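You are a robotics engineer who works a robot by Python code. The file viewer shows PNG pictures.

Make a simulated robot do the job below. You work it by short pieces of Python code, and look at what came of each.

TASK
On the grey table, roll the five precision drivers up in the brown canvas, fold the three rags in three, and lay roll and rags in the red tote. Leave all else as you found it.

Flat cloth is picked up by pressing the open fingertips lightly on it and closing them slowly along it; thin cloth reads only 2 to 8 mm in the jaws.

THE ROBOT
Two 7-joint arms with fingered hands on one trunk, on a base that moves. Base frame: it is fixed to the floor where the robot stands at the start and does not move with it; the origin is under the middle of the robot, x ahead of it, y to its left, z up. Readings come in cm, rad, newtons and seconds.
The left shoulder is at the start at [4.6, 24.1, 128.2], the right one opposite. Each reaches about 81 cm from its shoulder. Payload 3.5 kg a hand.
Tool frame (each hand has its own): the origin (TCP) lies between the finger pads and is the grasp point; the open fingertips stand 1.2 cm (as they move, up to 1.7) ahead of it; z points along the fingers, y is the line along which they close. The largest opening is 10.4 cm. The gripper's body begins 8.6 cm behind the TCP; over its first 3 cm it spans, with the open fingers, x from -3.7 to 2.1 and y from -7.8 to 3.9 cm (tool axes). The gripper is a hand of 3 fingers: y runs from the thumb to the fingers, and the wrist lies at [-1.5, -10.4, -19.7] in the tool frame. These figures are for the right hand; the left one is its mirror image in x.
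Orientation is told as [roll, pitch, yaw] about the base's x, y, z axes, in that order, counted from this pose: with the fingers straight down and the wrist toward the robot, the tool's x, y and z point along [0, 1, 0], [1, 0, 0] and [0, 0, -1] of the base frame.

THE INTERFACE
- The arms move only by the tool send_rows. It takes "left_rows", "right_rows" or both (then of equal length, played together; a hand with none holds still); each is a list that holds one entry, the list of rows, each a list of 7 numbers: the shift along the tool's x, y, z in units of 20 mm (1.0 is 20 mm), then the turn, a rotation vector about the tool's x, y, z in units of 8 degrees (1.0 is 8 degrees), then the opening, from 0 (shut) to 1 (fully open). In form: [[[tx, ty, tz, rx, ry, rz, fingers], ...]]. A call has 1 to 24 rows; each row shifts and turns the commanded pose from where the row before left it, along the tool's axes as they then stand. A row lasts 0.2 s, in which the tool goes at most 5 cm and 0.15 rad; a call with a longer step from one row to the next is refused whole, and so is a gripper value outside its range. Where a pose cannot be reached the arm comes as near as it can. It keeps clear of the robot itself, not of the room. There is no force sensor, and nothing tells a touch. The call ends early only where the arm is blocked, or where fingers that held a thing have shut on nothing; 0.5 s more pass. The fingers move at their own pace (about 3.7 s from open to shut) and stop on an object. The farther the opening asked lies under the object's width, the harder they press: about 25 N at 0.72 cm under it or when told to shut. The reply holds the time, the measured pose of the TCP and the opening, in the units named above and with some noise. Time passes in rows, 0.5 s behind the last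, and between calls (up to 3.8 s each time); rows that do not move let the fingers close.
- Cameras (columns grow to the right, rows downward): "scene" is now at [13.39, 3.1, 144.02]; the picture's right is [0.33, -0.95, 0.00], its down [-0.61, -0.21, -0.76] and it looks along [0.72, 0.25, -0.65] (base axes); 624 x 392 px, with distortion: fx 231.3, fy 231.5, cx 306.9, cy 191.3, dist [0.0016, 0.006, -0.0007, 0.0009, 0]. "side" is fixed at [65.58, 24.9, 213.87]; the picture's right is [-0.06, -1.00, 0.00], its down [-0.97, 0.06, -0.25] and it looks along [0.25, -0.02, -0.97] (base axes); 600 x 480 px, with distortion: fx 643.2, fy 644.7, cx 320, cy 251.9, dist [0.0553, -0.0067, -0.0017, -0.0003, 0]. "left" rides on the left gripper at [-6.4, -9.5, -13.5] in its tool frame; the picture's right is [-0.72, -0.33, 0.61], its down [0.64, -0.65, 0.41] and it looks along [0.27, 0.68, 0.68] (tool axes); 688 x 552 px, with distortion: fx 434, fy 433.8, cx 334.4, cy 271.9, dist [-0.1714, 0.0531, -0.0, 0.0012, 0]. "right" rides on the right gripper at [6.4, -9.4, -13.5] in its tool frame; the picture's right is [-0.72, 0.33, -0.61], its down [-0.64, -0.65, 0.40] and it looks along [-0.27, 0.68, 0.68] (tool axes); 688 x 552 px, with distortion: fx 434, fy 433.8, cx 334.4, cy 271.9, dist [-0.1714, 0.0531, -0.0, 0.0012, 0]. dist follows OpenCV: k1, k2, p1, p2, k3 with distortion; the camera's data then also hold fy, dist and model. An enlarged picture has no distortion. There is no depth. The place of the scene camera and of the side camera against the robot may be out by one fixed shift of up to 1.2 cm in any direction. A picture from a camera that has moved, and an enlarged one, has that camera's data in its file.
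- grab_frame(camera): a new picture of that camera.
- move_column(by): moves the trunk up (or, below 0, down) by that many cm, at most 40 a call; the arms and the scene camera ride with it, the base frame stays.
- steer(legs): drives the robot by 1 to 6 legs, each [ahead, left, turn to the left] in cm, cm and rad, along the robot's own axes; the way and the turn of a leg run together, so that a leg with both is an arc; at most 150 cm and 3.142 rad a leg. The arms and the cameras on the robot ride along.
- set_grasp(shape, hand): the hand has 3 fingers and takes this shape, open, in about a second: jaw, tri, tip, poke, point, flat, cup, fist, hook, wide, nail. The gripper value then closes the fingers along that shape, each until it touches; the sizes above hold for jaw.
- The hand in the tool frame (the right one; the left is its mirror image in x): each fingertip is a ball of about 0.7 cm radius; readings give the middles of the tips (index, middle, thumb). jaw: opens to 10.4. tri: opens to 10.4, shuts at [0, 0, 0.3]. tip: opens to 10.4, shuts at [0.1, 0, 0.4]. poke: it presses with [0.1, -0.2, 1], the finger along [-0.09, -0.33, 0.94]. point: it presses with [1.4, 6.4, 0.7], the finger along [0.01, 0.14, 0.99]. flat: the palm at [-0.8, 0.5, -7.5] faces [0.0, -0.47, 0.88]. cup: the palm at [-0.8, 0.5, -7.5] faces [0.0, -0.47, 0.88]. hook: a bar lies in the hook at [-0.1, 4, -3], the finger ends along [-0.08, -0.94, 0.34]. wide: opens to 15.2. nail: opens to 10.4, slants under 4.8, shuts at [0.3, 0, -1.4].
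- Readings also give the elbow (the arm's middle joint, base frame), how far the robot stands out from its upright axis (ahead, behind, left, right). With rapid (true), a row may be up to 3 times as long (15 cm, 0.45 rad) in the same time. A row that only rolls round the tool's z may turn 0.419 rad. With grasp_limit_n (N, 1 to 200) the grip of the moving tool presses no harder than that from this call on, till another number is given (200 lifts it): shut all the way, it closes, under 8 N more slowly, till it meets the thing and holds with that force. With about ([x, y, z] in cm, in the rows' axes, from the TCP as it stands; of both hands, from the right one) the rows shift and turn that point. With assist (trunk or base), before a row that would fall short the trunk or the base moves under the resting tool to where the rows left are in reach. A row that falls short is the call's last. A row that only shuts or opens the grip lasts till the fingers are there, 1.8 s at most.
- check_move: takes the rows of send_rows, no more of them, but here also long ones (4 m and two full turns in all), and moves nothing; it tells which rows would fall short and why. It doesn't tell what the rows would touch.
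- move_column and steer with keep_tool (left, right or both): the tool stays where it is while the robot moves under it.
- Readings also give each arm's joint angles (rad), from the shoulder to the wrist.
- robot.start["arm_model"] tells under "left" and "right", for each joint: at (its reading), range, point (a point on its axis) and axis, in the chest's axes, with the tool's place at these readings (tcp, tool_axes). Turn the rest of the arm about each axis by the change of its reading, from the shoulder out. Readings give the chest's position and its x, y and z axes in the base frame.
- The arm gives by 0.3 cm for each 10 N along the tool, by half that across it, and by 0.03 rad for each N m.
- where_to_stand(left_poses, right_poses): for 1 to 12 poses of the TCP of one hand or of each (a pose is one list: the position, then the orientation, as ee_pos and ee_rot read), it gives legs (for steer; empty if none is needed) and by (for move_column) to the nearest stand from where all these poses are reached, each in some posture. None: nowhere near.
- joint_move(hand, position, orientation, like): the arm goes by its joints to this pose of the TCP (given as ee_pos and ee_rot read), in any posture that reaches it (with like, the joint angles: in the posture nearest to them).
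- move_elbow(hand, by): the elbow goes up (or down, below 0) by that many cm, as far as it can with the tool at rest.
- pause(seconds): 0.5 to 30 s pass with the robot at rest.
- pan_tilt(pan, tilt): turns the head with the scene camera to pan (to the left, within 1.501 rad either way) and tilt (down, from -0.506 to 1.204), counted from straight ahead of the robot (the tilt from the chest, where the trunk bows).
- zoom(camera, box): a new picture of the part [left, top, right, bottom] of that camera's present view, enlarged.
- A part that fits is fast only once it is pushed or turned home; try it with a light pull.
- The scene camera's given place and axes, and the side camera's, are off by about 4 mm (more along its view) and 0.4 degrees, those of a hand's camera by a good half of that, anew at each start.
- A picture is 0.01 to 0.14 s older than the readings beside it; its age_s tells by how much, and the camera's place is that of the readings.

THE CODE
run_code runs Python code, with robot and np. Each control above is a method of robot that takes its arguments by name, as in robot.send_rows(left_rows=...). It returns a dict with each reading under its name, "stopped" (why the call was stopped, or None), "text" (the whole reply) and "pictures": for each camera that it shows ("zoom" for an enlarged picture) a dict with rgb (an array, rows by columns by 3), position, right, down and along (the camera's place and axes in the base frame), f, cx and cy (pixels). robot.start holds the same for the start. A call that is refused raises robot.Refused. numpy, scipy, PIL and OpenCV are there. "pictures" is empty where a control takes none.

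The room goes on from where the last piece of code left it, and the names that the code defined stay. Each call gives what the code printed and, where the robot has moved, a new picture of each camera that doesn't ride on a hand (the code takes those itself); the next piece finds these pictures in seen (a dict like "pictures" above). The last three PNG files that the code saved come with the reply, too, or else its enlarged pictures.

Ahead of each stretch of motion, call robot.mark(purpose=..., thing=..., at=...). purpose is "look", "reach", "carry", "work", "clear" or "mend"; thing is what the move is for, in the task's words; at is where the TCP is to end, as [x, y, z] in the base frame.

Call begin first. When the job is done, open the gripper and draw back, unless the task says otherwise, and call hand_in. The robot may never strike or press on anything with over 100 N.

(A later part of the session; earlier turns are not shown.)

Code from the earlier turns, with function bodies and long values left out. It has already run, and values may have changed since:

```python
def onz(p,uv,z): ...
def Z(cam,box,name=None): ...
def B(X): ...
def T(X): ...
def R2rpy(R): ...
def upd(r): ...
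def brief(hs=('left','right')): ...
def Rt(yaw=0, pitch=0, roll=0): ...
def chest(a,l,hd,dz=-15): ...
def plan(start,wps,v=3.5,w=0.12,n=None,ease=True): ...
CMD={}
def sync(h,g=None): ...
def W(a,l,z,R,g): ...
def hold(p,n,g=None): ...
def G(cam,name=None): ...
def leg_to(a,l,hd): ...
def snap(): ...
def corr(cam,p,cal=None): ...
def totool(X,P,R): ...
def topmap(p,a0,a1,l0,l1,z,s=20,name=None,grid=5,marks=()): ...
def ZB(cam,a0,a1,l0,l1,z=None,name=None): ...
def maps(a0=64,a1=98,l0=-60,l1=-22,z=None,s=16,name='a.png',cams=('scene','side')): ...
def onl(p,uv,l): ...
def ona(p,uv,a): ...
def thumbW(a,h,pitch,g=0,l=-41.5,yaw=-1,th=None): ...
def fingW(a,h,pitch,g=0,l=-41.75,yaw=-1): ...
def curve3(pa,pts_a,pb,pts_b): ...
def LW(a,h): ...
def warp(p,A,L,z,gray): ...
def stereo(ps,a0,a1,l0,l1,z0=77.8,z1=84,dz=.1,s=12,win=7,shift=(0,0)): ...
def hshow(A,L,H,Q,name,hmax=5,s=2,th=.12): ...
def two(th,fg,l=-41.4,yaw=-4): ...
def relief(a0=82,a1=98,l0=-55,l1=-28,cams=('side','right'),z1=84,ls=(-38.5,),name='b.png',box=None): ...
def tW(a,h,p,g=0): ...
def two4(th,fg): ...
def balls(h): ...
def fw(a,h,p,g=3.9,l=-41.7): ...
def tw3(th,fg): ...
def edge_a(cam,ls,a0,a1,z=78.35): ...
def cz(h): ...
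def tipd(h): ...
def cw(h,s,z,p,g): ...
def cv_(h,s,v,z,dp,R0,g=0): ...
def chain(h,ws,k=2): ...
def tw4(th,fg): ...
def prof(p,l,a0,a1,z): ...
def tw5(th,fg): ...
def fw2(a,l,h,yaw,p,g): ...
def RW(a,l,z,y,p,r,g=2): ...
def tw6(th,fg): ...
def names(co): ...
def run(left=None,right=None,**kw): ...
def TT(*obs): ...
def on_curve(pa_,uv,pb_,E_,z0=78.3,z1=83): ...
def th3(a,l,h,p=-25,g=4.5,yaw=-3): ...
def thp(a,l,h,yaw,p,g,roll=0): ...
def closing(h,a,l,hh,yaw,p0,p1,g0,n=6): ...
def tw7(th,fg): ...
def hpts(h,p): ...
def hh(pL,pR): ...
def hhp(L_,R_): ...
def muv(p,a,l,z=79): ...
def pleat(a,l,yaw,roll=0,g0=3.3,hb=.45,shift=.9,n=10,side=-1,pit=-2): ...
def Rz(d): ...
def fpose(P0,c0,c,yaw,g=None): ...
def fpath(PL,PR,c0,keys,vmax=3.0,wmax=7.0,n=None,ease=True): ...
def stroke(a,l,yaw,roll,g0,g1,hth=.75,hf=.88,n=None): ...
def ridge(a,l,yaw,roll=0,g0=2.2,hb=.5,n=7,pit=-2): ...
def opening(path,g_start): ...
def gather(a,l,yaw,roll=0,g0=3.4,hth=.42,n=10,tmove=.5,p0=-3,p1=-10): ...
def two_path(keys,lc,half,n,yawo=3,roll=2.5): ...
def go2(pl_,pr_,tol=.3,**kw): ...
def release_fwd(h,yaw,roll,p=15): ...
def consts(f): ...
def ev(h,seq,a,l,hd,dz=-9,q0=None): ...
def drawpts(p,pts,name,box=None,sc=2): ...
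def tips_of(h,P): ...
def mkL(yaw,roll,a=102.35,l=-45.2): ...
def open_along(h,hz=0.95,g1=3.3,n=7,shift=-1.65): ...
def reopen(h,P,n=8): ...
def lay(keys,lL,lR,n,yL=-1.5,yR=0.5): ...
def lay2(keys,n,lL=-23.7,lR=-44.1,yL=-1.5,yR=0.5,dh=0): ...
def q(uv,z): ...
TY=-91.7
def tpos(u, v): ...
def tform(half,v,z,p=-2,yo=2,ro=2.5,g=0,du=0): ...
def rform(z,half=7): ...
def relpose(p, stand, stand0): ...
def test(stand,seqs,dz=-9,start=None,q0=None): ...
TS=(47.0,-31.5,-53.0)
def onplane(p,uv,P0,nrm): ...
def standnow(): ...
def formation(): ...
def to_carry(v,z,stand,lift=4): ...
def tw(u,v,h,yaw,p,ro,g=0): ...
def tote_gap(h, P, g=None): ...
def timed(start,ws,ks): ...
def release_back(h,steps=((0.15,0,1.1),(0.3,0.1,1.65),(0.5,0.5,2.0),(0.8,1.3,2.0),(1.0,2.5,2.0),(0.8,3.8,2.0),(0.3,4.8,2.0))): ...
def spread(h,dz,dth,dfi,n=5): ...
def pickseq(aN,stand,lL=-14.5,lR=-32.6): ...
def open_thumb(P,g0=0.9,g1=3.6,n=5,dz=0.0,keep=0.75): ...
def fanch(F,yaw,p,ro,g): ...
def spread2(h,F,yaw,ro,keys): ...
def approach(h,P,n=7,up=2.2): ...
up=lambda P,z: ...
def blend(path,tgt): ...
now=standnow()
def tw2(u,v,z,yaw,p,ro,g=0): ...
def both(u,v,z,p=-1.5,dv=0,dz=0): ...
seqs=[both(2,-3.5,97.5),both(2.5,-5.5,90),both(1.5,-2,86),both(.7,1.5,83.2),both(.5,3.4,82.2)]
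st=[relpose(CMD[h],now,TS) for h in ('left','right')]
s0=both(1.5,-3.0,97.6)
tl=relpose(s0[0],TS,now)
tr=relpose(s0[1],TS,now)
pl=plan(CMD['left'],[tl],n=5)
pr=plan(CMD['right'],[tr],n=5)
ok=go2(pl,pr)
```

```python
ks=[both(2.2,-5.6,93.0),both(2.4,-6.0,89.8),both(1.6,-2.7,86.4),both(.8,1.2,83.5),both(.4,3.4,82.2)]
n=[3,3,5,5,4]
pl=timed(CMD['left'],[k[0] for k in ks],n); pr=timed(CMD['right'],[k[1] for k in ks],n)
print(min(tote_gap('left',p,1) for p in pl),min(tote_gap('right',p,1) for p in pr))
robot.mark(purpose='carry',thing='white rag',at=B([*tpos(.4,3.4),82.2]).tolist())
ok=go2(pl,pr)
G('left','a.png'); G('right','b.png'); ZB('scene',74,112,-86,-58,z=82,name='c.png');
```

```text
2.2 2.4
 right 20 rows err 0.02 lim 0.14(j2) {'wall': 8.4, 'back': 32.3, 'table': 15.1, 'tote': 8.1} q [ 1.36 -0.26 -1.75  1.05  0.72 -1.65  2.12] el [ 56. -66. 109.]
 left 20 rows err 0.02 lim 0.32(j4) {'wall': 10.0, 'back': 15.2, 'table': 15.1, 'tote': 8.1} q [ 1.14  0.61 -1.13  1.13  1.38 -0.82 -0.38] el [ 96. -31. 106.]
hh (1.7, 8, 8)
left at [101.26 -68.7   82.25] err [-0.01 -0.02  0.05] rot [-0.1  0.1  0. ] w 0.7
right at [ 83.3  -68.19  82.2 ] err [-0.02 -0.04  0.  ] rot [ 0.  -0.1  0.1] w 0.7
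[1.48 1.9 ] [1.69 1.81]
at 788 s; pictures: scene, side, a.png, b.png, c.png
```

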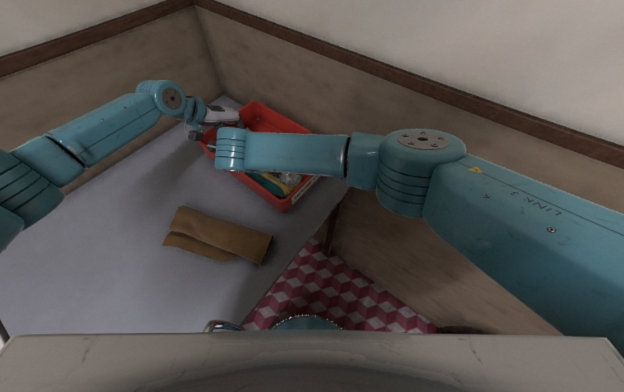

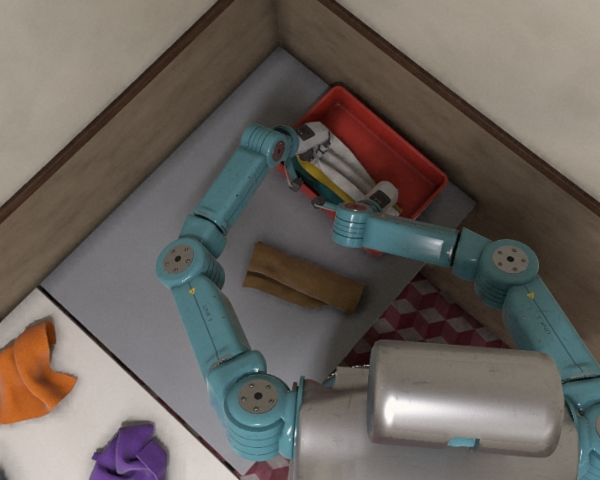

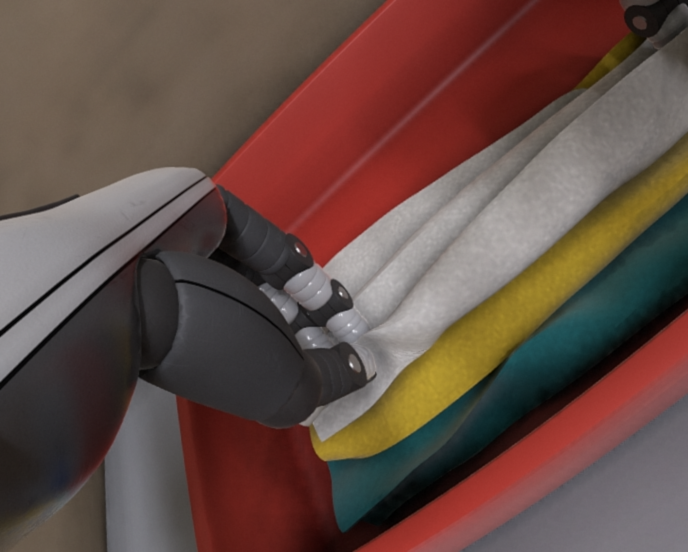

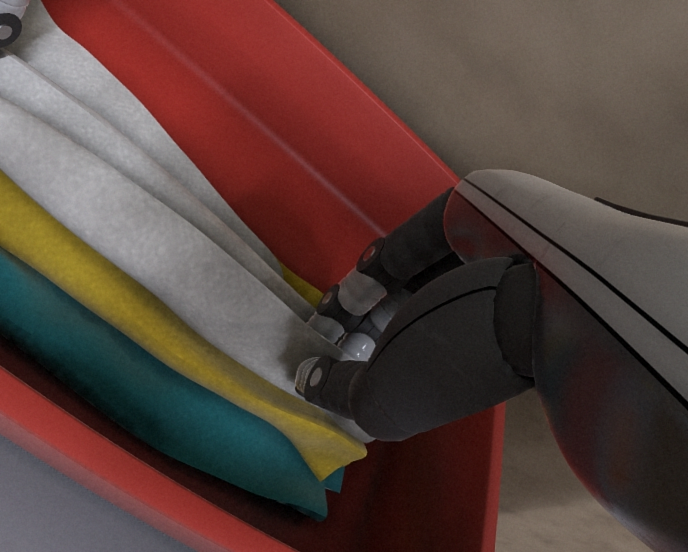

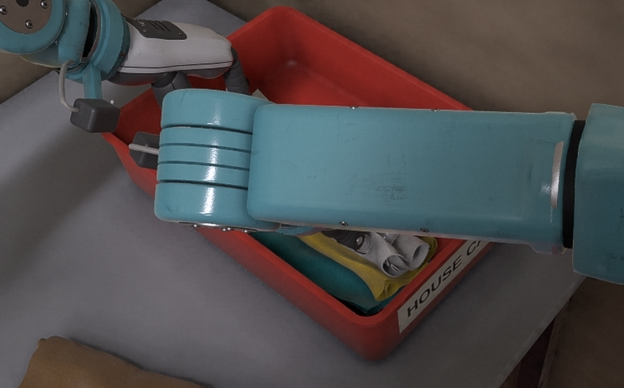

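```python
pD=maps(74,110,-86,-58,z=80.6,s=20,name='a.png',cams=('side',))[0]
pL=G('left'); pR=G('right')
Z('left',[260,20,688,470],'b.png'); Z('scene',[270,160,315,200],'c.png')
for z in (80,81):
    print(z,'hem L',[T(onz(pL,uv,z))[:2].round(1).tolist() for uv in [(327,264),(380,215),(470,158),(575,92)]])
    print(z,'hem R',[T(onz(pR,uv,z))[:2].round(1).tolist() for uv in [(55,3),(120,80),(200,170),(280,262)]])
    print(z,'near L',[T(onz(pL,uv,z))[:2].round(1).tolist() for uv in [(323,440),(380,395),(440,335),(520,280),(600,200),(686,135)]])
    print(z,'near R',[T(onz(pR,uv,z))[:2].round(1).tolist() for uv in [(2,172),(80,238),(160,295),(220,355),(300,400),(365,441)]])
```

```text
80 hem L [[100.6, -76.2], [96.6, -76.1], [91.3, -74.6], [85.8, -72.9]]
80 hem R [[103.4, -77.2], [98.0, -75.8], [92.0, -74.4], [86.2, -72.9]]
80 near L [[105.0, -67.8], [101.6, -67.8], [98.0, -68.1], [94.1, -67.6], [89.6, -67.8], [85.6, -67.3]]
80 near R [[97.4, -67.7], [93.5, -67.5], [89.8, -67.5], [86.5, -66.9], [82.4, -67.3], [78.6, -67.3]]
81 hem L [[100.3, -75.1], [96.5, -75.0], [91.6, -73.5], [86.4, -72.0]]
81 hem R [[102.6, -76.0], [97.5, -74.7], [91.8, -73.4], [86.4, -72.0]]
81 near L [[104.4, -67.2], [101.2, -67.2], [97.8, -67.5], [94.2, -67.0], [90.0, -67.2], [86.2, -66.8]]
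81 near R [[96.9, -67.1], [93.3, -66.9], [89.8, -67.0], [86.7, -66.4], [82.9, -66.7], [79.3, -66.8]]
at 788 s; pictures: a.png, b.png, c.png
```

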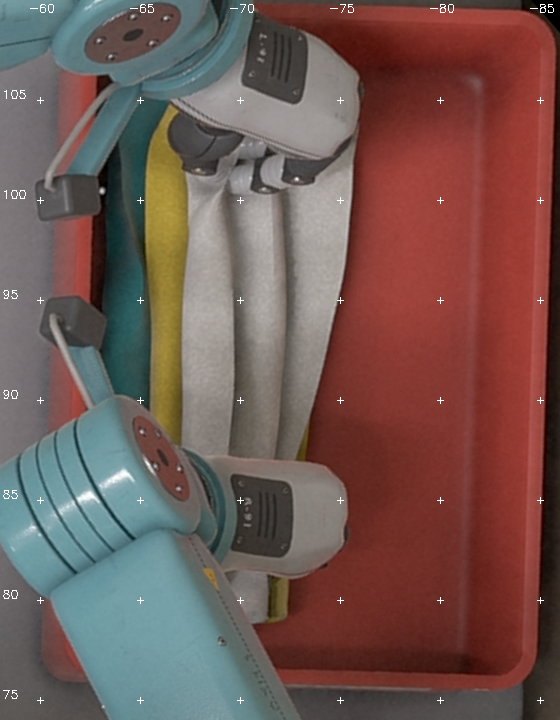

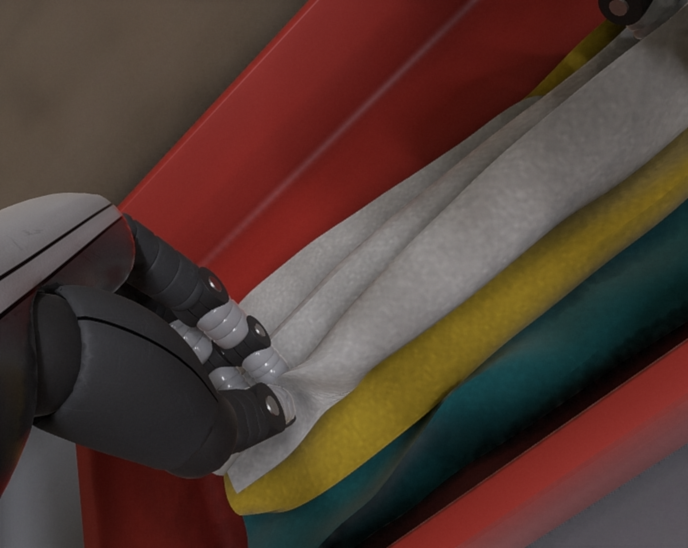

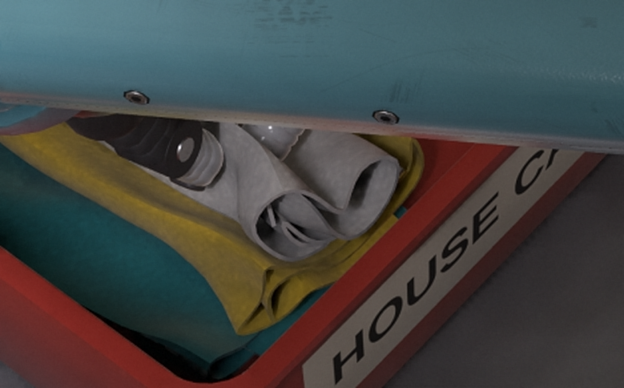

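```python
def open_fing(P,g0,g1,n,dz,keep=1.0):
    y=P[1][:,1].copy(); y[2]=0; y/=np.linalg.norm(y)
    out=[]
    for i in range(1,n+1):
        s=i/n; sz=min(1,s*1.7); sz=sz*sz*(3-2*sz)
        out.append((P[0]+y*keep*(g1-g0)/2*s+[0,0,dz*sz],P[1],g0+(g1-g0)*s))
    return out
pl=open_fing(CMD['left'],0.8,5.2,10,-1.6,.95); pr=open_fing(CMD['right'],0.8,5.2,10,-1.6,.8)
print(tote_gap('left',pl[-1]),tote_gap('right',pr[-1]),np.round(tips_of('left',pl[-1]),1),np.round(tips_of('right',pr[-1]),1))
robot.mark(purpose='work',thing='white rag',at=B([92.3,-70.4,80.6]).tolist())
ok=go2(pl,pr)
print(balls('left'),balls('right'))
G('left','a.png'); G('right','b.png'); maps(74,110,-86,-58,z=80.6,s=20,name='c.png',cams=('side',));
```

```text
3.1 2.8 [[100.3 -74.   80.3]
 [102.  -74.1  80.3]
 [101.4 -67.4  80.3]] [[ 83.7 -73.2  80.3]
 [ 82.  -73.2  80.3]
 [ 83.4 -66.6  80.3]]
 right 10 rows err 0.00 lim 0.15(j2) {'wall': 12.7, 'back': 34.1, 'table': 13.5, 'tote': 6.5} q [ 1.27 -0.24 -1.65  0.99  0.58 -1.63  2.03] el [ 55. -66. 107.]
 left 10 rows err 0.01 lim 0.91(j2) {'wall': 17.4, 'back': 16.9, 'table': 13.5, 'tote': 6.5} q [ 1.15  0.51 -1.13  0.98  1.4  -0.8  -0.46] el [ 95. -34. 105.]
hh (1.6, 8, 8)
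left at [101.08 -70.82  80.59] err [-0.04 -0.05 -0.01] rot [0.  0.1 0. ] w 5.25
right at [ 83.29 -70.02  80.6 ] err [ 0.04 -0.12 -0.  ] rot [ 0.  -0.1 -0. ] w 4.88
[6.91 6.98] [6.65 6.67]
[[100.17, -74.06, 2.08], [101.9, -74.2, 2.12], [101.28, -67.24, 1.91]] [[83.69, -73.4, 2.1], [82.05, -73.28, 2.03], [83.45, -66.76, 2.0]]
at 790 s; pictures: scene, side, a.png, b.png, c.png
```

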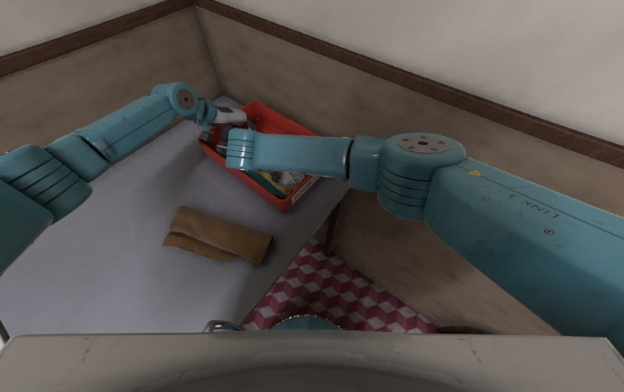

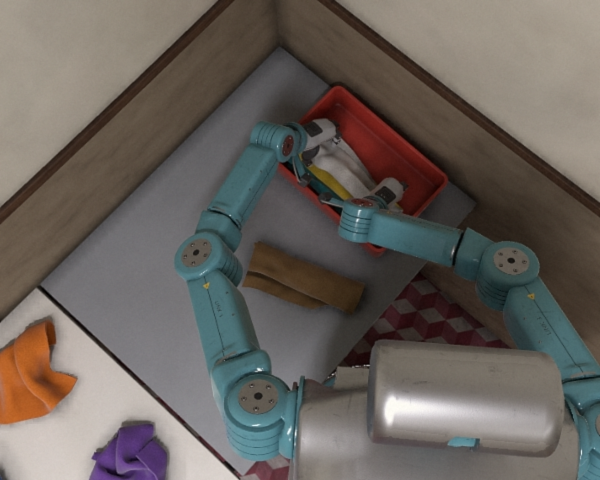

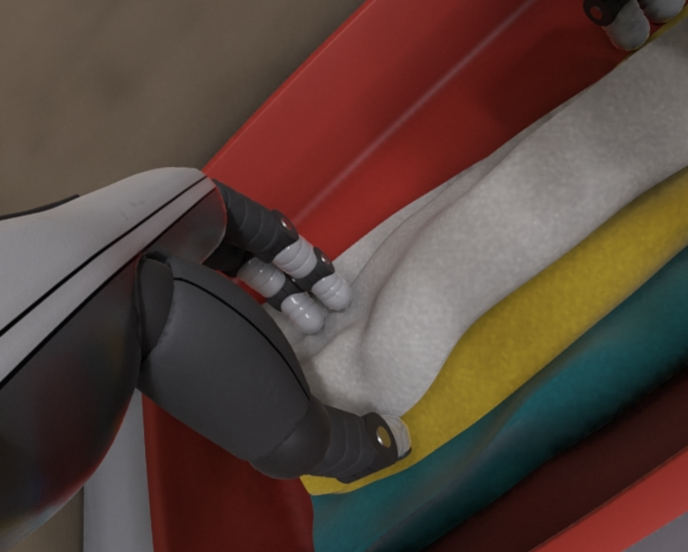

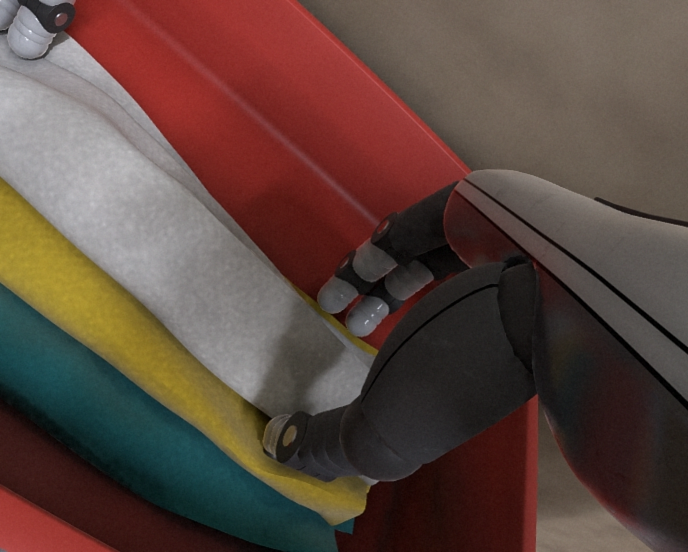

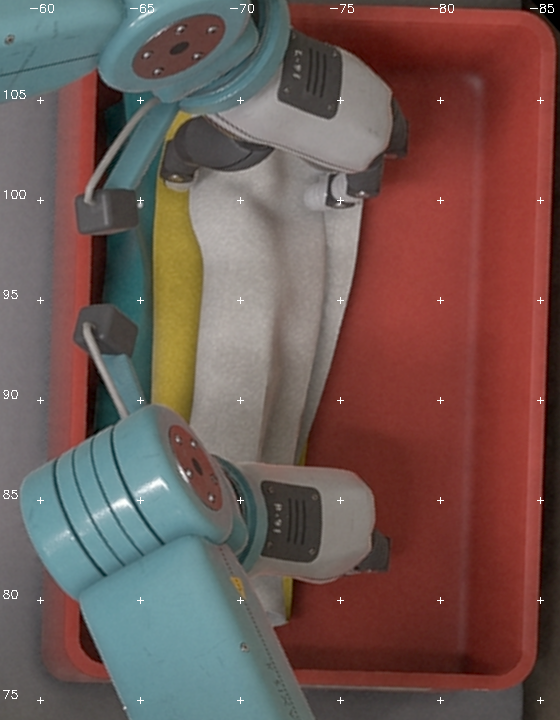

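```python
Z('scene',[268,158,316,194],'a.png'); Z('right',[200,250,460,540],'b.png'); Z('left',[230,200,500,500],'c.png');
```

```text
at 790 s; pictures: a.png, b.png, c.png
```

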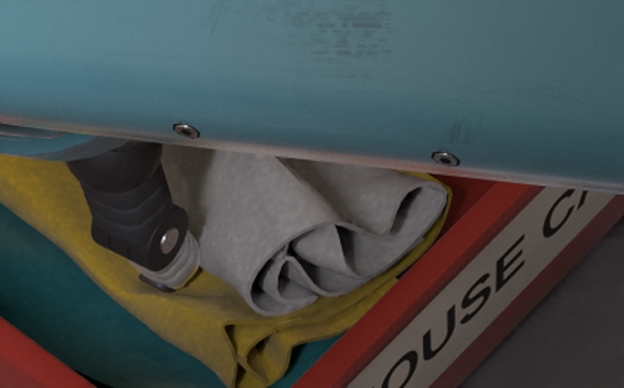

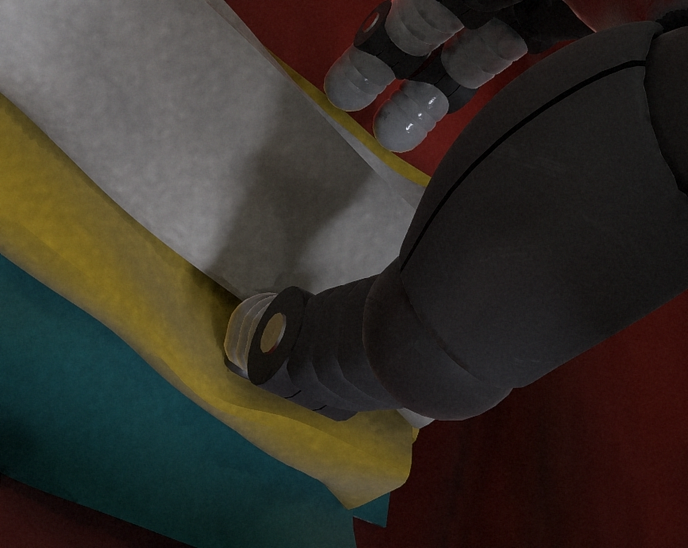

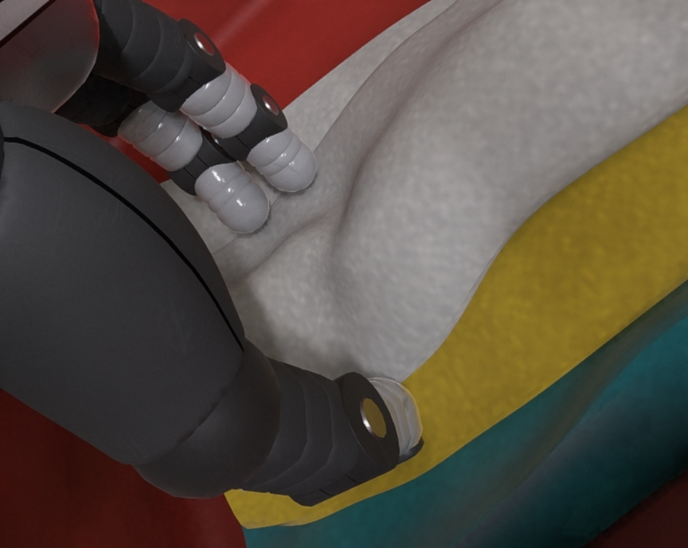

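```python
def hov(h,du,dl,z,yaw,p,ro,g):
    P=CMD[h]; return (np.array([P[0][0]+du,P[0][1]+dl,z]),Rt(TY+yaw,p,ro),g)
tl=hov('left',-0.6,-0.6,85.6,-4,6,-2,3.0); tr=hov('right',0.5,-0.6,85.6,4,6,2,3.0)
pl=plan(CMD['left'],[up(CMD['left'],83.2),tl],n=6); pr=plan(CMD['right'],[up(CMD['right'],83.2),tr],n=6)
print(min(tote_gap('left',p) for p in pl),min(tote_gap('right',p) for p in pr))
robot.mark(purpose='reach',thing='white rag',at=B([92.3,-70.8,85.6]).tolist())
ok=go2(pl,pr)
pL=G('left','a.png'); pR=G('right','b.png'); pD=maps(74,110,-86,-58,z=81,s=20,name='c.png',cams=('side',))[0]
```

```text
3.1 2.9
 right 6 rows err 0.02 lim 0.17(j2) {'wall': 9.5, 'back': 34.1, 'table': 14.3, 'tote': 7.3} q [ 1.36 -0.14 -1.53  1.13  0.69 -1.65  1.89] el [ 54. -69. 109.]
 left 6 rows err 0.01 lim 0.86(j2) {'wall': 14.7, 'back': 17.0, 'table': 14.2, 'tote': 7.2} q [ 1.29  0.46 -1.17  0.95  1.37 -1.02 -0.37] el [ 95. -37. 109.]
hh (1.6, 8, 8)
left at [100.53 -71.44  85.65] err [ 0.01 -0.08  0.05] rot [-0.2  0.1 -0.1] w 3.37
right at [ 83.79 -70.56  85.65] err [ 0.03 -0.06  0.05] rot [-0.1 -0.   0.1] w 3.22
[4.72 4.88] [4.16 4.46]
at 792 s; pictures: scene, side, a.png, b.png, c.png
```

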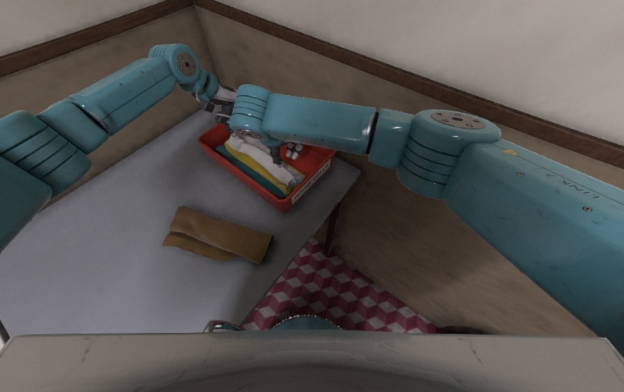

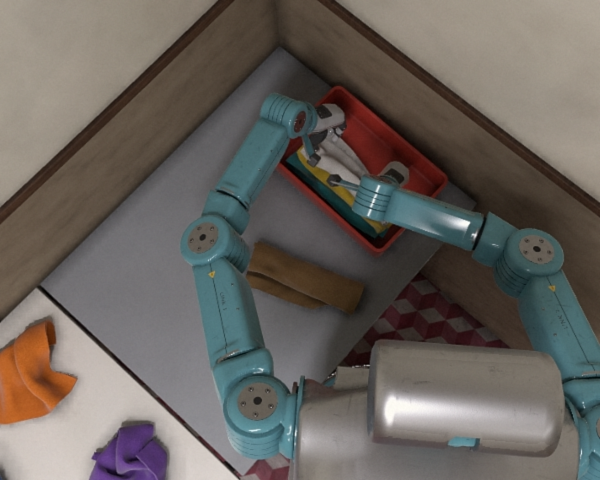

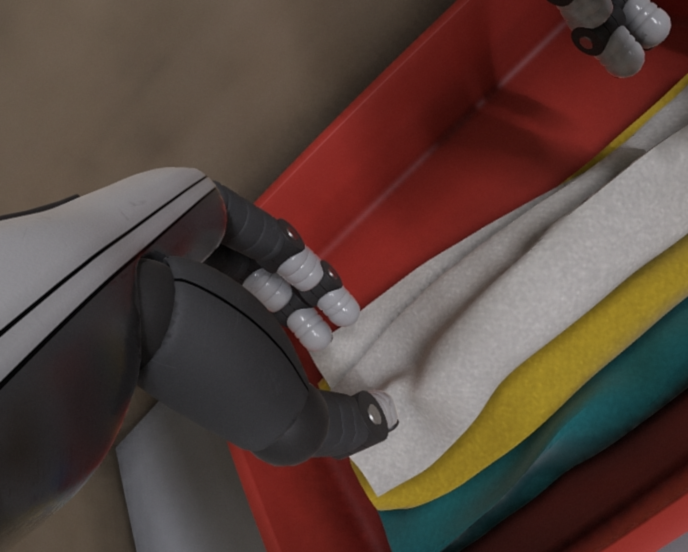

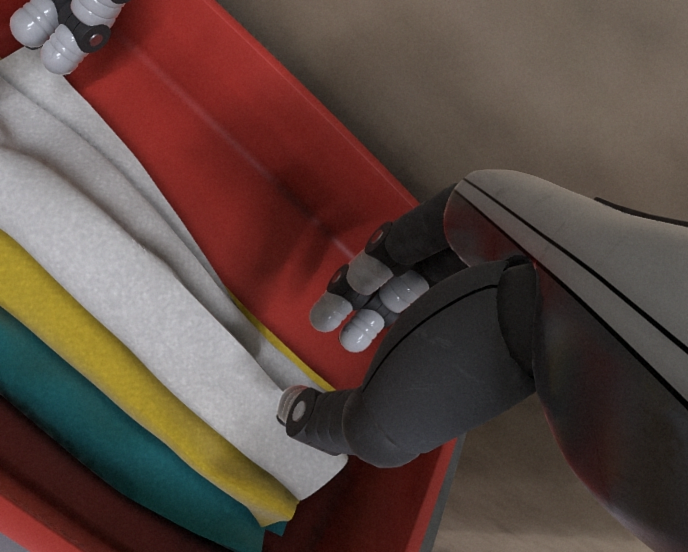

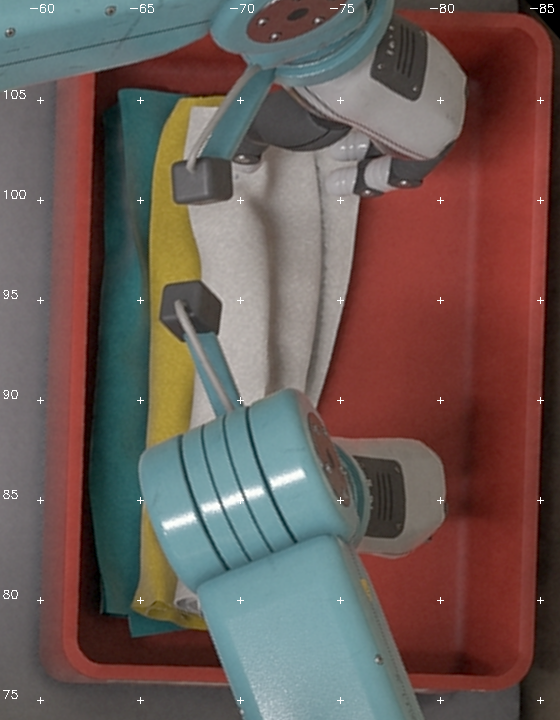

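```python
pS=corr('scene',Z('scene',[212,125,316,205],'a.png')); pRz=Z('right',[180,300,420,540],'b.png'); pS2=corr('scene',Z('scene',[268,158,316,194],'c.png'))
for z in (80.5,81.5,82.5):
    print(z,'near L',[T(onz(pL,uv,z))[:2].round(1).tolist() for uv in [(378,496),(440,455),(495,392),(560,335),(686,240)]])
    print(z,'ridge L',[T(onz(pL,uv,z))[:2].round(1).tolist() for uv in [(420,375),(470,300),(560,222),(686,125)]])
    print(z,'farfold L',[T(onz(pL,uv,z))[:2].round(1).tolist() for uv in [(335,385),(400,312),(480,245),(560,190)]])
    print(z,'near R',[T(onz(pR,uv,z))[:2].round(1).tolist() for uv in [(2,230),(80,300),(150,380),(220,440),(298,500)]])
    print(z,'ridge R',[T(onz(pR,uv,z))[:2].round(1).tolist() for uv in [(40,165),(150,250),(230,335),(290,402),(346,457)]])
    print(z,'farfold R',[T(onz(pR,uv,z))[:2].round(1).tolist() for uv in [(60,125),(150,205),(230,298),(310,380)]])
```

```text
80.5 near L [[104.8, -67.7], [101.1, -67.4], [97.4, -68.0], [93.6, -68.0], [87.1, -67.3]]
80.5 ridge L [[99.6, -71.0], [95.4, -72.2], [89.8, -71.9], [82.6, -70.9]]
80.5 farfold L [[103.7, -73.8], [98.5, -74.4], [93.1, -74.0], [88.5, -73.1]]
80.5 near R [[97.2, -67.9], [92.7, -67.8], [88.2, -67.0], [84.1, -66.8], [79.2, -66.5]]
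80.5 ridge R [[98.6, -71.4], [92.1, -71.8], [86.5, -71.1], [82.1, -70.3], [77.8, -69.7]]
80.5 farfold R [[99.8, -73.7], [93.7, -73.7], [87.6, -72.7], [81.7, -72.0]]
81.5 near L [[104.3, -67.5], [100.8, -67.2], [97.3, -67.8], [93.7, -67.8], [87.5, -67.1]]
81.5 ridge L [[99.4, -70.6], [95.4, -71.7], [90.0, -71.4], [83.2, -70.5]]
81.5 farfold L [[103.3, -73.2], [98.3, -73.8], [93.2, -73.4], [88.8, -72.6]]
81.5 near R [[96.8, -67.6], [92.6, -67.6], [88.3, -66.8], [84.3, -66.5], [79.7, -66.3]]
81.5 ridge R [[98.2, -70.9], [92.0, -71.4], [86.7, -70.7], [82.4, -69.9], [78.4, -69.4]]
81.5 farfold R [[99.3, -73.1], [93.5, -73.1], [87.7, -72.2], [82.1, -71.5]]
82.5 near L [[103.8, -67.2], [100.5, -67.0], [97.2, -67.5], [93.8, -67.5], [87.9, -66.9]]
82.5 ridge L [[99.2, -70.2], [95.4, -71.2], [90.3, -71.0], [83.9, -70.1]]
82.5 farfold L [[102.9, -72.7], [98.1, -73.2], [93.3, -72.9], [89.2, -72.1]]
82.5 near R [[96.4, -67.4], [92.4, -67.3], [88.3, -66.6], [84.6, -66.3], [80.3, -66.1]]
82.5 ridge R [[97.7, -70.5], [91.9, -70.9], [86.8, -70.2], [82.8, -69.5], [79.0, -69.0]]
82.5 farfold R [[98.7, -72.6], [93.3, -72.6], [87.8, -71.6], [82.5, -71.0]]
at 792 s; pictures: a.png, b.png, c.png
```

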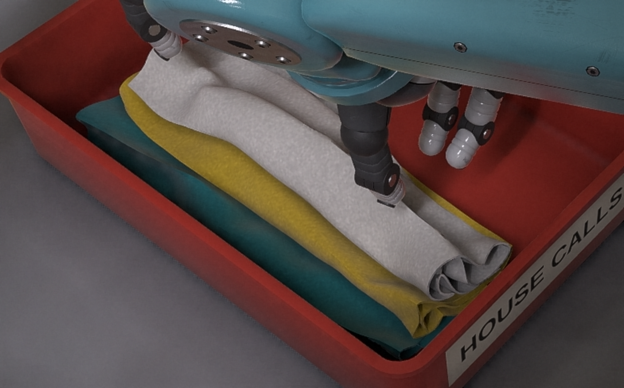

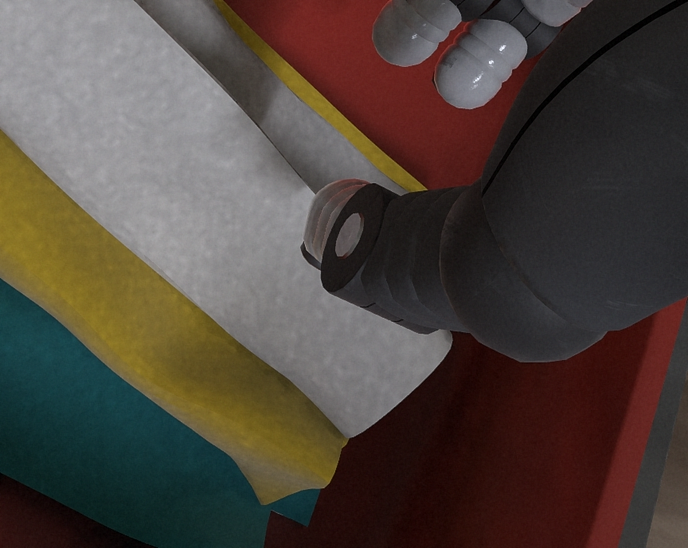

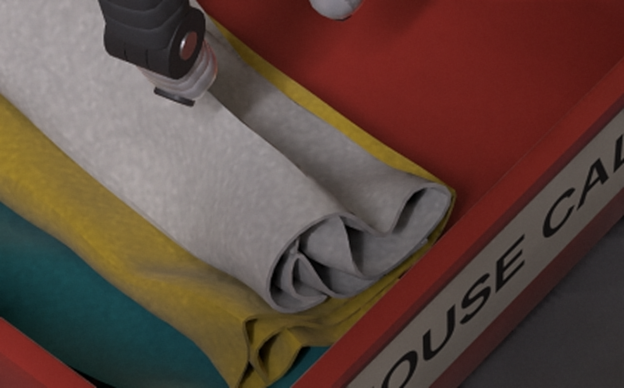

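```python
print(TT((pS2,(343,212)),(pRz,(451,343))),TT((pS2,(271,292)),(pRz,(347,437))),TT((pS2,(240,386)),(pRz,(262,503))))
for h,F,yaw,ro in (('left',(98.0,-73.3,79.45),TY-6,-3),('right',(83.6,-71.6,79.45),TY+7,3)):
    P=spread2(h,np.array(F),yaw,ro,[(20,2.4),(12,2.6),(3,3.0),(0,4.0),(-1,5.0),(-1,5.8)])
    for p in P: print(h,p[0].round(1),np.round(tips_of(h,p),1).tolist(),tote_gap(h,p))
```

```text
[ 79.35 -68.68   5.18] [ 79.9  -66.43   3.86] [ 79.86 -64.93   1.58]
left [ 98.2 -71.6  80.5] [[97.4, -73.2, 79.5], [99.1, -73.4, 79.4], [98.5, -69.7, 80.9]] 4.3
left [ 98.3 -71.4  80.3] [[97.4, -73.2, 79.5], [99.1, -73.4, 79.4], [98.5, -69.4, 80.4]] 5.2
left [ 98.3 -71.1  80. ] [[97.4, -73.2, 79.5], [99.1, -73.4, 79.4], [98.6, -68.9, 79.8]] 4.3
left [ 98.4 -70.6  79.8] [[97.4, -73.2, 79.5], [99.1, -73.4, 79.4], [98.7, -67.9, 79.6]] 3.3
left [ 98.5 -70.1  79.8] [[97.4, -73.2, 79.5], [99.1, -73.4, 79.4], [98.9, -66.9, 79.5]] 2.5
left [ 98.5 -69.7  79.8] [[97.4, -73.2, 79.5], [99.1, -73.4, 79.4], [99.0, -66.1, 79.5]] 1.9
right [ 83.4 -69.9  80.5] [[84.2, -71.5, 79.5], [82.4, -71.6, 79.4], [83.3, -68.0, 80.9]] 3.8
right [ 83.4 -69.7  80.3] [[84.2, -71.5, 79.5], [82.4, -71.7, 79.4], [83.2, -67.6, 80.4]] 3.6
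right [ 83.4 -69.4  80. ] [[84.2, -71.5, 79.5], [82.5, -71.7, 79.4], [83.2, -67.1, 79.8]] 3.0
right [ 83.3 -68.9  79.8] [[84.2, -71.5, 79.5], [82.5, -71.7, 79.4], [83.1, -66.1, 79.6]] 2.0
right [ 83.3 -68.4  79.8] [[84.2, -71.5, 79.5], [82.5, -71.7, 79.4], [83.0, -65.1, 79.5]] 1.2
right [ 83.2 -68.   79.8] [[84.2, -71.5, 79.5], [82.5, -71.7, 79.4], [82.9, -64.3, 79.5]] 0.6
at 792 s; pictures: none, as the robot has not moved
```

```python
def tipsk(a,yaw,ro,keys):
    out=[]
    for (lf,zf),(lt,zt) in keys:
        dd=np.hypot(lt-lf,zt-zf); p=np.degrees(np.arcsin((zt-zf-0.14)/dd))
        out.append(fanch((a,lf,zf),yaw,p,ro,dd-1.48))
    return out
KR=tipsk(83.7,TY+7,3,[((-71.3,83.1),(-68.3,84.2)),((-71.3,81.3),(-67.6,82.5)),((-71.3,79.9),(-66.8,81.0)),((-71.3,79.5),(-66.0,79.9)),((-71.6,79.5),(-65.2,79.55))])
KL=tipsk(98.4,TY-6,-3,[((-72.4,82.4),(-69.3,83.4)),((-72.4,80.9),(-68.8,81.9)),((-72.6,79.8),(-68.2,80.6)),((-73.2,79.5),(-67.7,79.8)),((-74.0,79.5),(-67.2,79.55))])
for h,K in (('left',KL),('right',KR)):
    for p in K: print(h,p[0].round(1),round(p[2],1),np.round(tips_of(h,p),1).tolist(),tote_gap(h,p))
n=[5,3,3,3,3]
pl=timed(CMD['left'],KL,n); pr=timed(CMD['right'],KR,n)
pl+=hold(pl[-1],1); pr+=hold(pr[-1],1)
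robot.mark(purpose='work',thing='white rag',at=B([91,-69.5,79.8]).tolist())
ok=go2(pl,pr)
print(balls('left'),balls('right'))
G('left','a.png'); G('right','b.png'); Z('scene',[262,150,318,200],'c.png');
```

```text
left [ 98.6 -70.9  83.2] 1.8 [[97.8, -72.3, 82.4], [99.5, -72.5, 82.4], [98.8, -69.3, 83.4]] 5.6
left [ 98.7 -70.7  81.7] 2.3 [[97.8, -72.3, 80.9], [99.5, -72.5, 80.9], [98.9, -68.8, 81.9]] 5.2
left [ 98.7 -70.5  80.5] 3.0 [[97.8, -72.5, 79.8], [99.5, -72.7, 79.8], [99.0, -68.2, 80.6]] 4.2
left [ 98.8 -70.5  80. ] 4.0 [[97.8, -73.1, 79.5], [99.5, -73.3, 79.5], [99.1, -67.7, 79.8]] 3.3
left [ 98.9 -70.6  79.9] 5.3 [[97.8, -73.9, 79.5], [99.5, -74.1, 79.5], [99.3, -67.2, 79.6]] 3.0
right [ 83.5 -69.9  84. ] 1.7 [[84.3, -71.2, 83.1], [82.5, -71.3, 83.1], [83.4, -68.3, 84.2]] 4.2
right [ 83.5 -69.5  82.2] 2.4 [[84.3, -71.2, 81.3], [82.5, -71.4, 81.3], [83.3, -67.6, 82.5]] 4.0
right [ 83.5 -69.1  80.8] 3.2 [[84.3, -71.2, 79.9], [82.5, -71.4, 79.9], [83.3, -66.8, 81.0]] 3.6
right [ 83.4 -68.7  80. ] 3.8 [[84.3, -71.2, 79.5], [82.6, -71.4, 79.5], [83.2, -66.0, 79.9]] 2.1
right [ 83.4 -68.4  79.9] 4.9 [[84.3, -71.5, 79.5], [82.6, -71.7, 79.5], [83.1, -65.2, 79.6]] 1.3
 right 18 rows err 0.02 lim 0.22(j2) {'wall': 8.6, 'back': 34.6, 'table': 12.8, 'tote': 5.8} q [ 1.24 -0.18 -1.65  1.12  0.51 -1.59  1.99] el [ 54. -67. 106.]
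 left 18 rows err 0.01 lim 0.72(j2) {'wall': 12.4, 'back': 18.0, 'table': 12.8, 'tote': 5.8} q [ 1.12  0.49 -1.11  1.    1.41 -0.84 -0.5 ] el [ 94. -34. 105.]
hh (0.5, 8, 8)
left at [ 98.8  -70.59  79.94] err [-0.07  0.03  0.09] rot [ 0.4 -0.1 -0. ] w 5.74
right at [ 83.48 -68.43  80.12] err [ 0.1  -0.03  0.27] rot [-0.4 -0.2 -0. ] w 5.48
[7.28 7.45] [7.   7.08]
[[97.7, -73.86, 1.42], [99.45, -74.22, 1.31], [99.36, -66.77, 1.41]] [[84.38, -71.89, 1.7], [82.76, -72.08, 1.44], [83.14, -65.01, 1.54]]
at 797 s; pictures: scene, side, a.png, b.png, c.png
```

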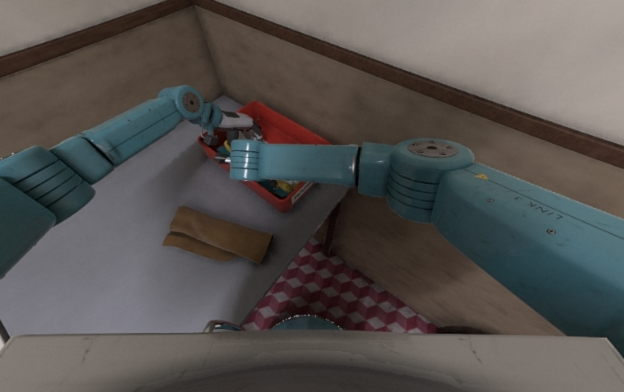

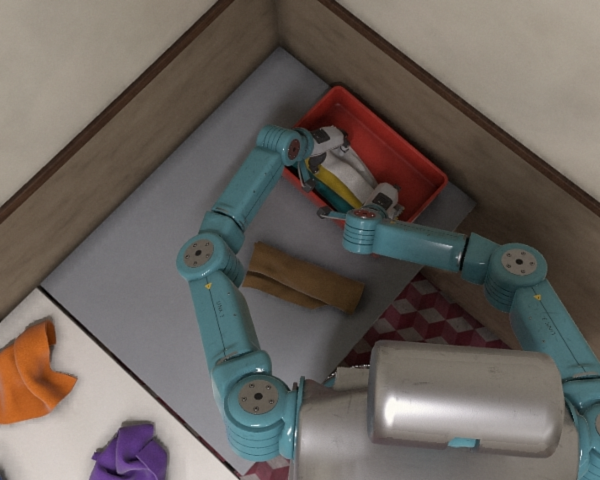

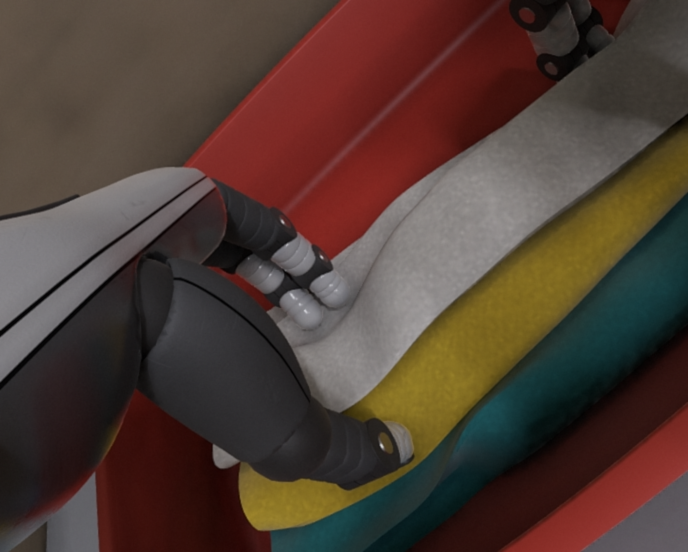

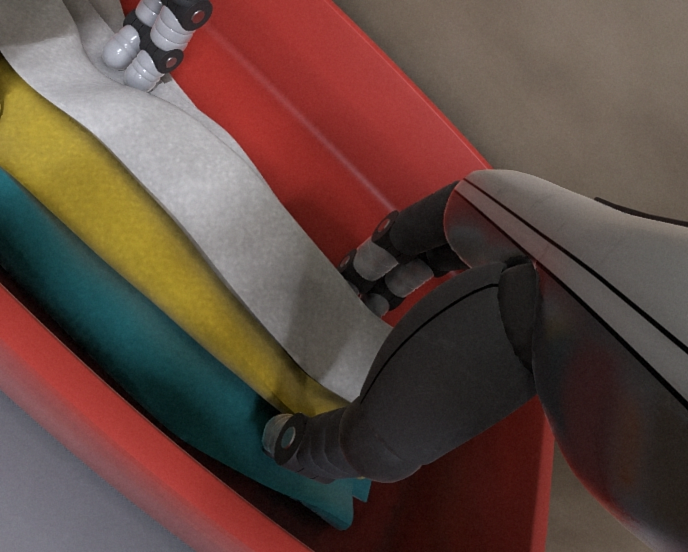

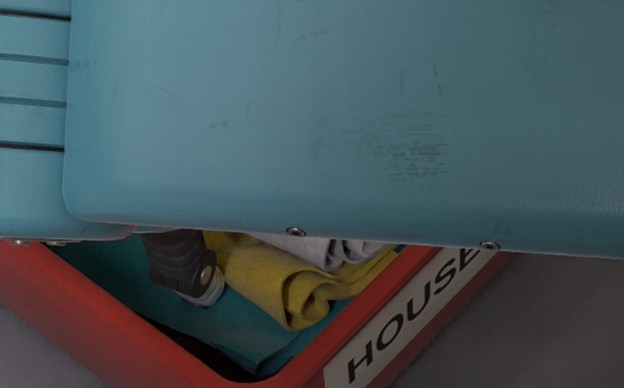

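```python
robot.mark(purpose='clear',thing='white rag',at=B([91.5,-71,87]).tolist())
tl=hov('left',1.0,-1.0,87.3,-4,2,-2,5.3); tr=hov('right',0,-2.5,87.3,4,2,2,5.0)
pl=plan(CMD['left'],[up(CMD['left'],83.6),tl],n=7); pr=plan(CMD['right'],[(CMD['right'][0]+[0,-.1,3.8],CMD['right'][1],CMD['right'][2]),tr],n=7)
print(min(tote_gap('left',p) for p in pl),min(tote_gap('right',p) for p in pr))
ok=go2(pl,pr)
pL=G('left','a.png'); pR=G('right','b.png'); pS=corr('scene',Z('scene',[212,125,316,205],'c.png'))
```

```text
3.0 1.3
 right 7 rows err 0.02 lim 0.23(j2) {'wall': 9.2, 'back': 34.9, 'table': 13.5, 'tote': 6.5} q [ 1.36 -0.13 -1.51  1.2   0.63 -1.72  1.91] el [ 54. -70. 109.]
 left 7 rows err 0.01 lim 0.91(j2) {'wall': 15.5, 'back': 18.0, 'table': 13.4, 'tote': 6.4} q [ 1.28  0.52 -1.16  1.07  1.37 -0.98 -0.32] el [ 96. -35. 109.]
hh (1.4, 8, 8)
left at [ 99.9  -71.69  87.36] err [ 0.02 -0.07  0.06] rot [-0.1  0.3 -0.2] w 5.37
right at [ 83.41 -71.01  87.36] err [ 0.03 -0.11  0.06] rot [-0.1 -0.1  0.1] w 4.96
[6.84 6.87] [6.35 6.61]
at 798 s; pictures: scene, side, a.png, b.png, c.png
```

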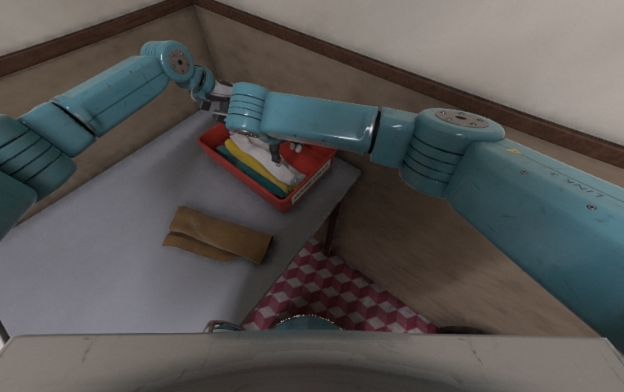

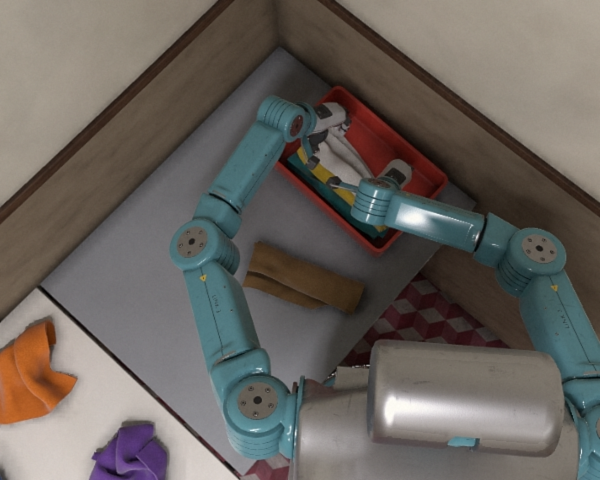

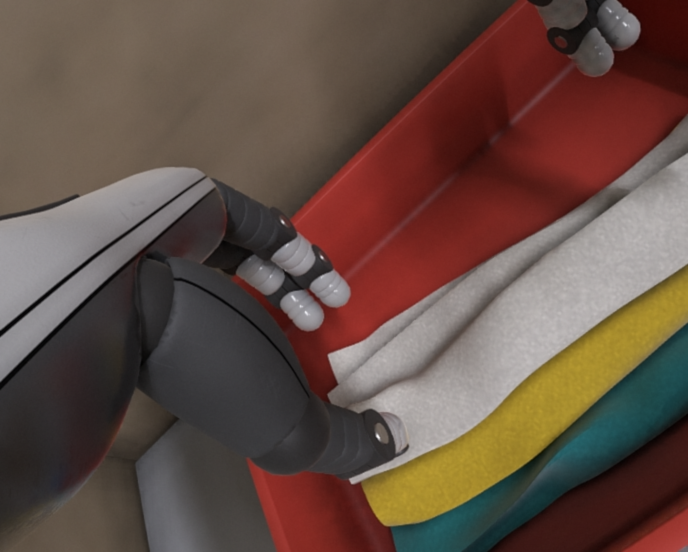

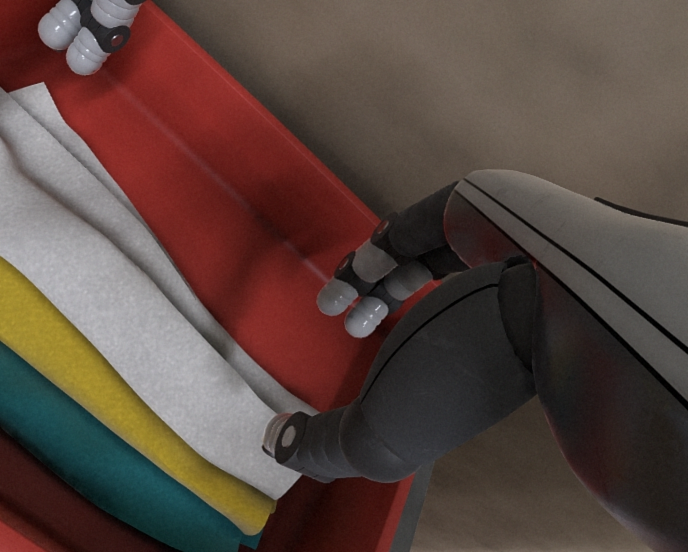

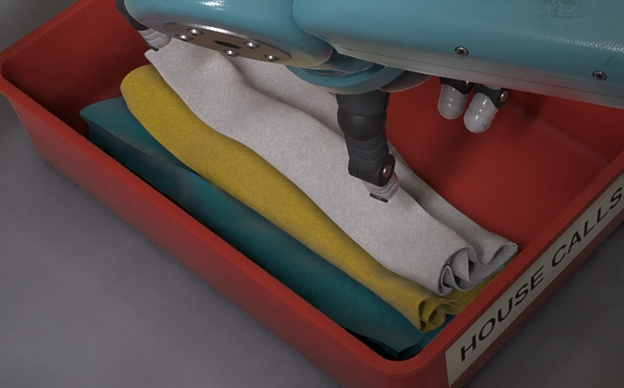

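```python
pD=maps(74,110,-86,-58,z=81,s=20,name='a.png',cams=('side',))[0]
pS2=corr('scene',Z('scene',[268,158,316,194],'b.png')); pRz=Z('right',[150,300,400,552],'c.png')
for z in (80.5,82):
    print(z,'near L',[T(onz(pL,uv,z))[:2].round(1).tolist() for uv in [(352,483),(440,447),(505,397),(580,335),(686,265)]])
    print(z,'farfold L',[T(onz(pL,uv,z))[:2].round(1).tolist() for uv in [(330,393),(400,335),(480,265),(560,217),(686,115)]])
    print(z,'hem L',[T(onz(pL,uv,z))[:2].round(1).tolist() for uv in [(329,353),(400,314)]])
    print(z,'near R',[T(onz(pR,uv,z))[:2].round(1).tolist() for uv in [(2,258),(80,335),(150,410),(220,470),(277,499)]])
    print(z,'farfold R',[T(onz(pR,uv,z))[:2].round(1).tolist() for uv in [(60,140),(150,232),(230,335),(318,410)]])
    print(z,'yellow left R',[T(onz(pR,uv,z))[:2].round(1).tolist() for uv in [(2,345),(80,410),(160,465),(250,535)]])
```

```text
80.5 near L [[105.7, -70.2], [100.6, -68.8], [96.6, -68.6], [92.1, -68.5], [86.7, -67.6]]
80.5 farfold L [[104.4, -75.3], [98.9, -75.1], [93.0, -74.9], [88.3, -73.7], [80.1, -72.8]]
80.5 hem L [[103.1, -77.5], [98.1, -76.1]]
80.5 near R [[96.5, -68.3], [91.5, -67.9], [86.9, -67.2], [82.5, -66.8], [79.2, -67.2]]
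80.5 farfold R [[99.8, -75.1], [92.7, -74.5], [85.9, -72.8], [79.3, -72.6]]
80.5 yellow left R [[93.6, -65.5], [89.3, -65.4], [85.1, -65.5], [79.6, -65.1]]
82 near L [[105.0, -69.6], [100.2, -68.3], [96.5, -68.2], [92.3, -68.0], [87.3, -67.2]]
82 farfold L [[103.7, -74.4], [98.6, -74.2], [93.1, -74.0], [88.8, -72.8], [81.1, -72.0]]
82 hem L [[102.5, -76.4], [97.9, -75.1]]
82 near R [[95.9, -67.8], [91.3, -67.5], [87.1, -66.8], [83.0, -66.5], [79.9, -66.8]]
82 farfold R [[99.0, -74.1], [92.5, -73.6], [86.1, -72.1], [80.0, -71.8]]
82 yellow left R [[93.3, -65.2], [89.3, -65.1], [85.4, -65.2], [80.3, -64.8]]
at 798 s; pictures: a.png, b.png, c.png
```

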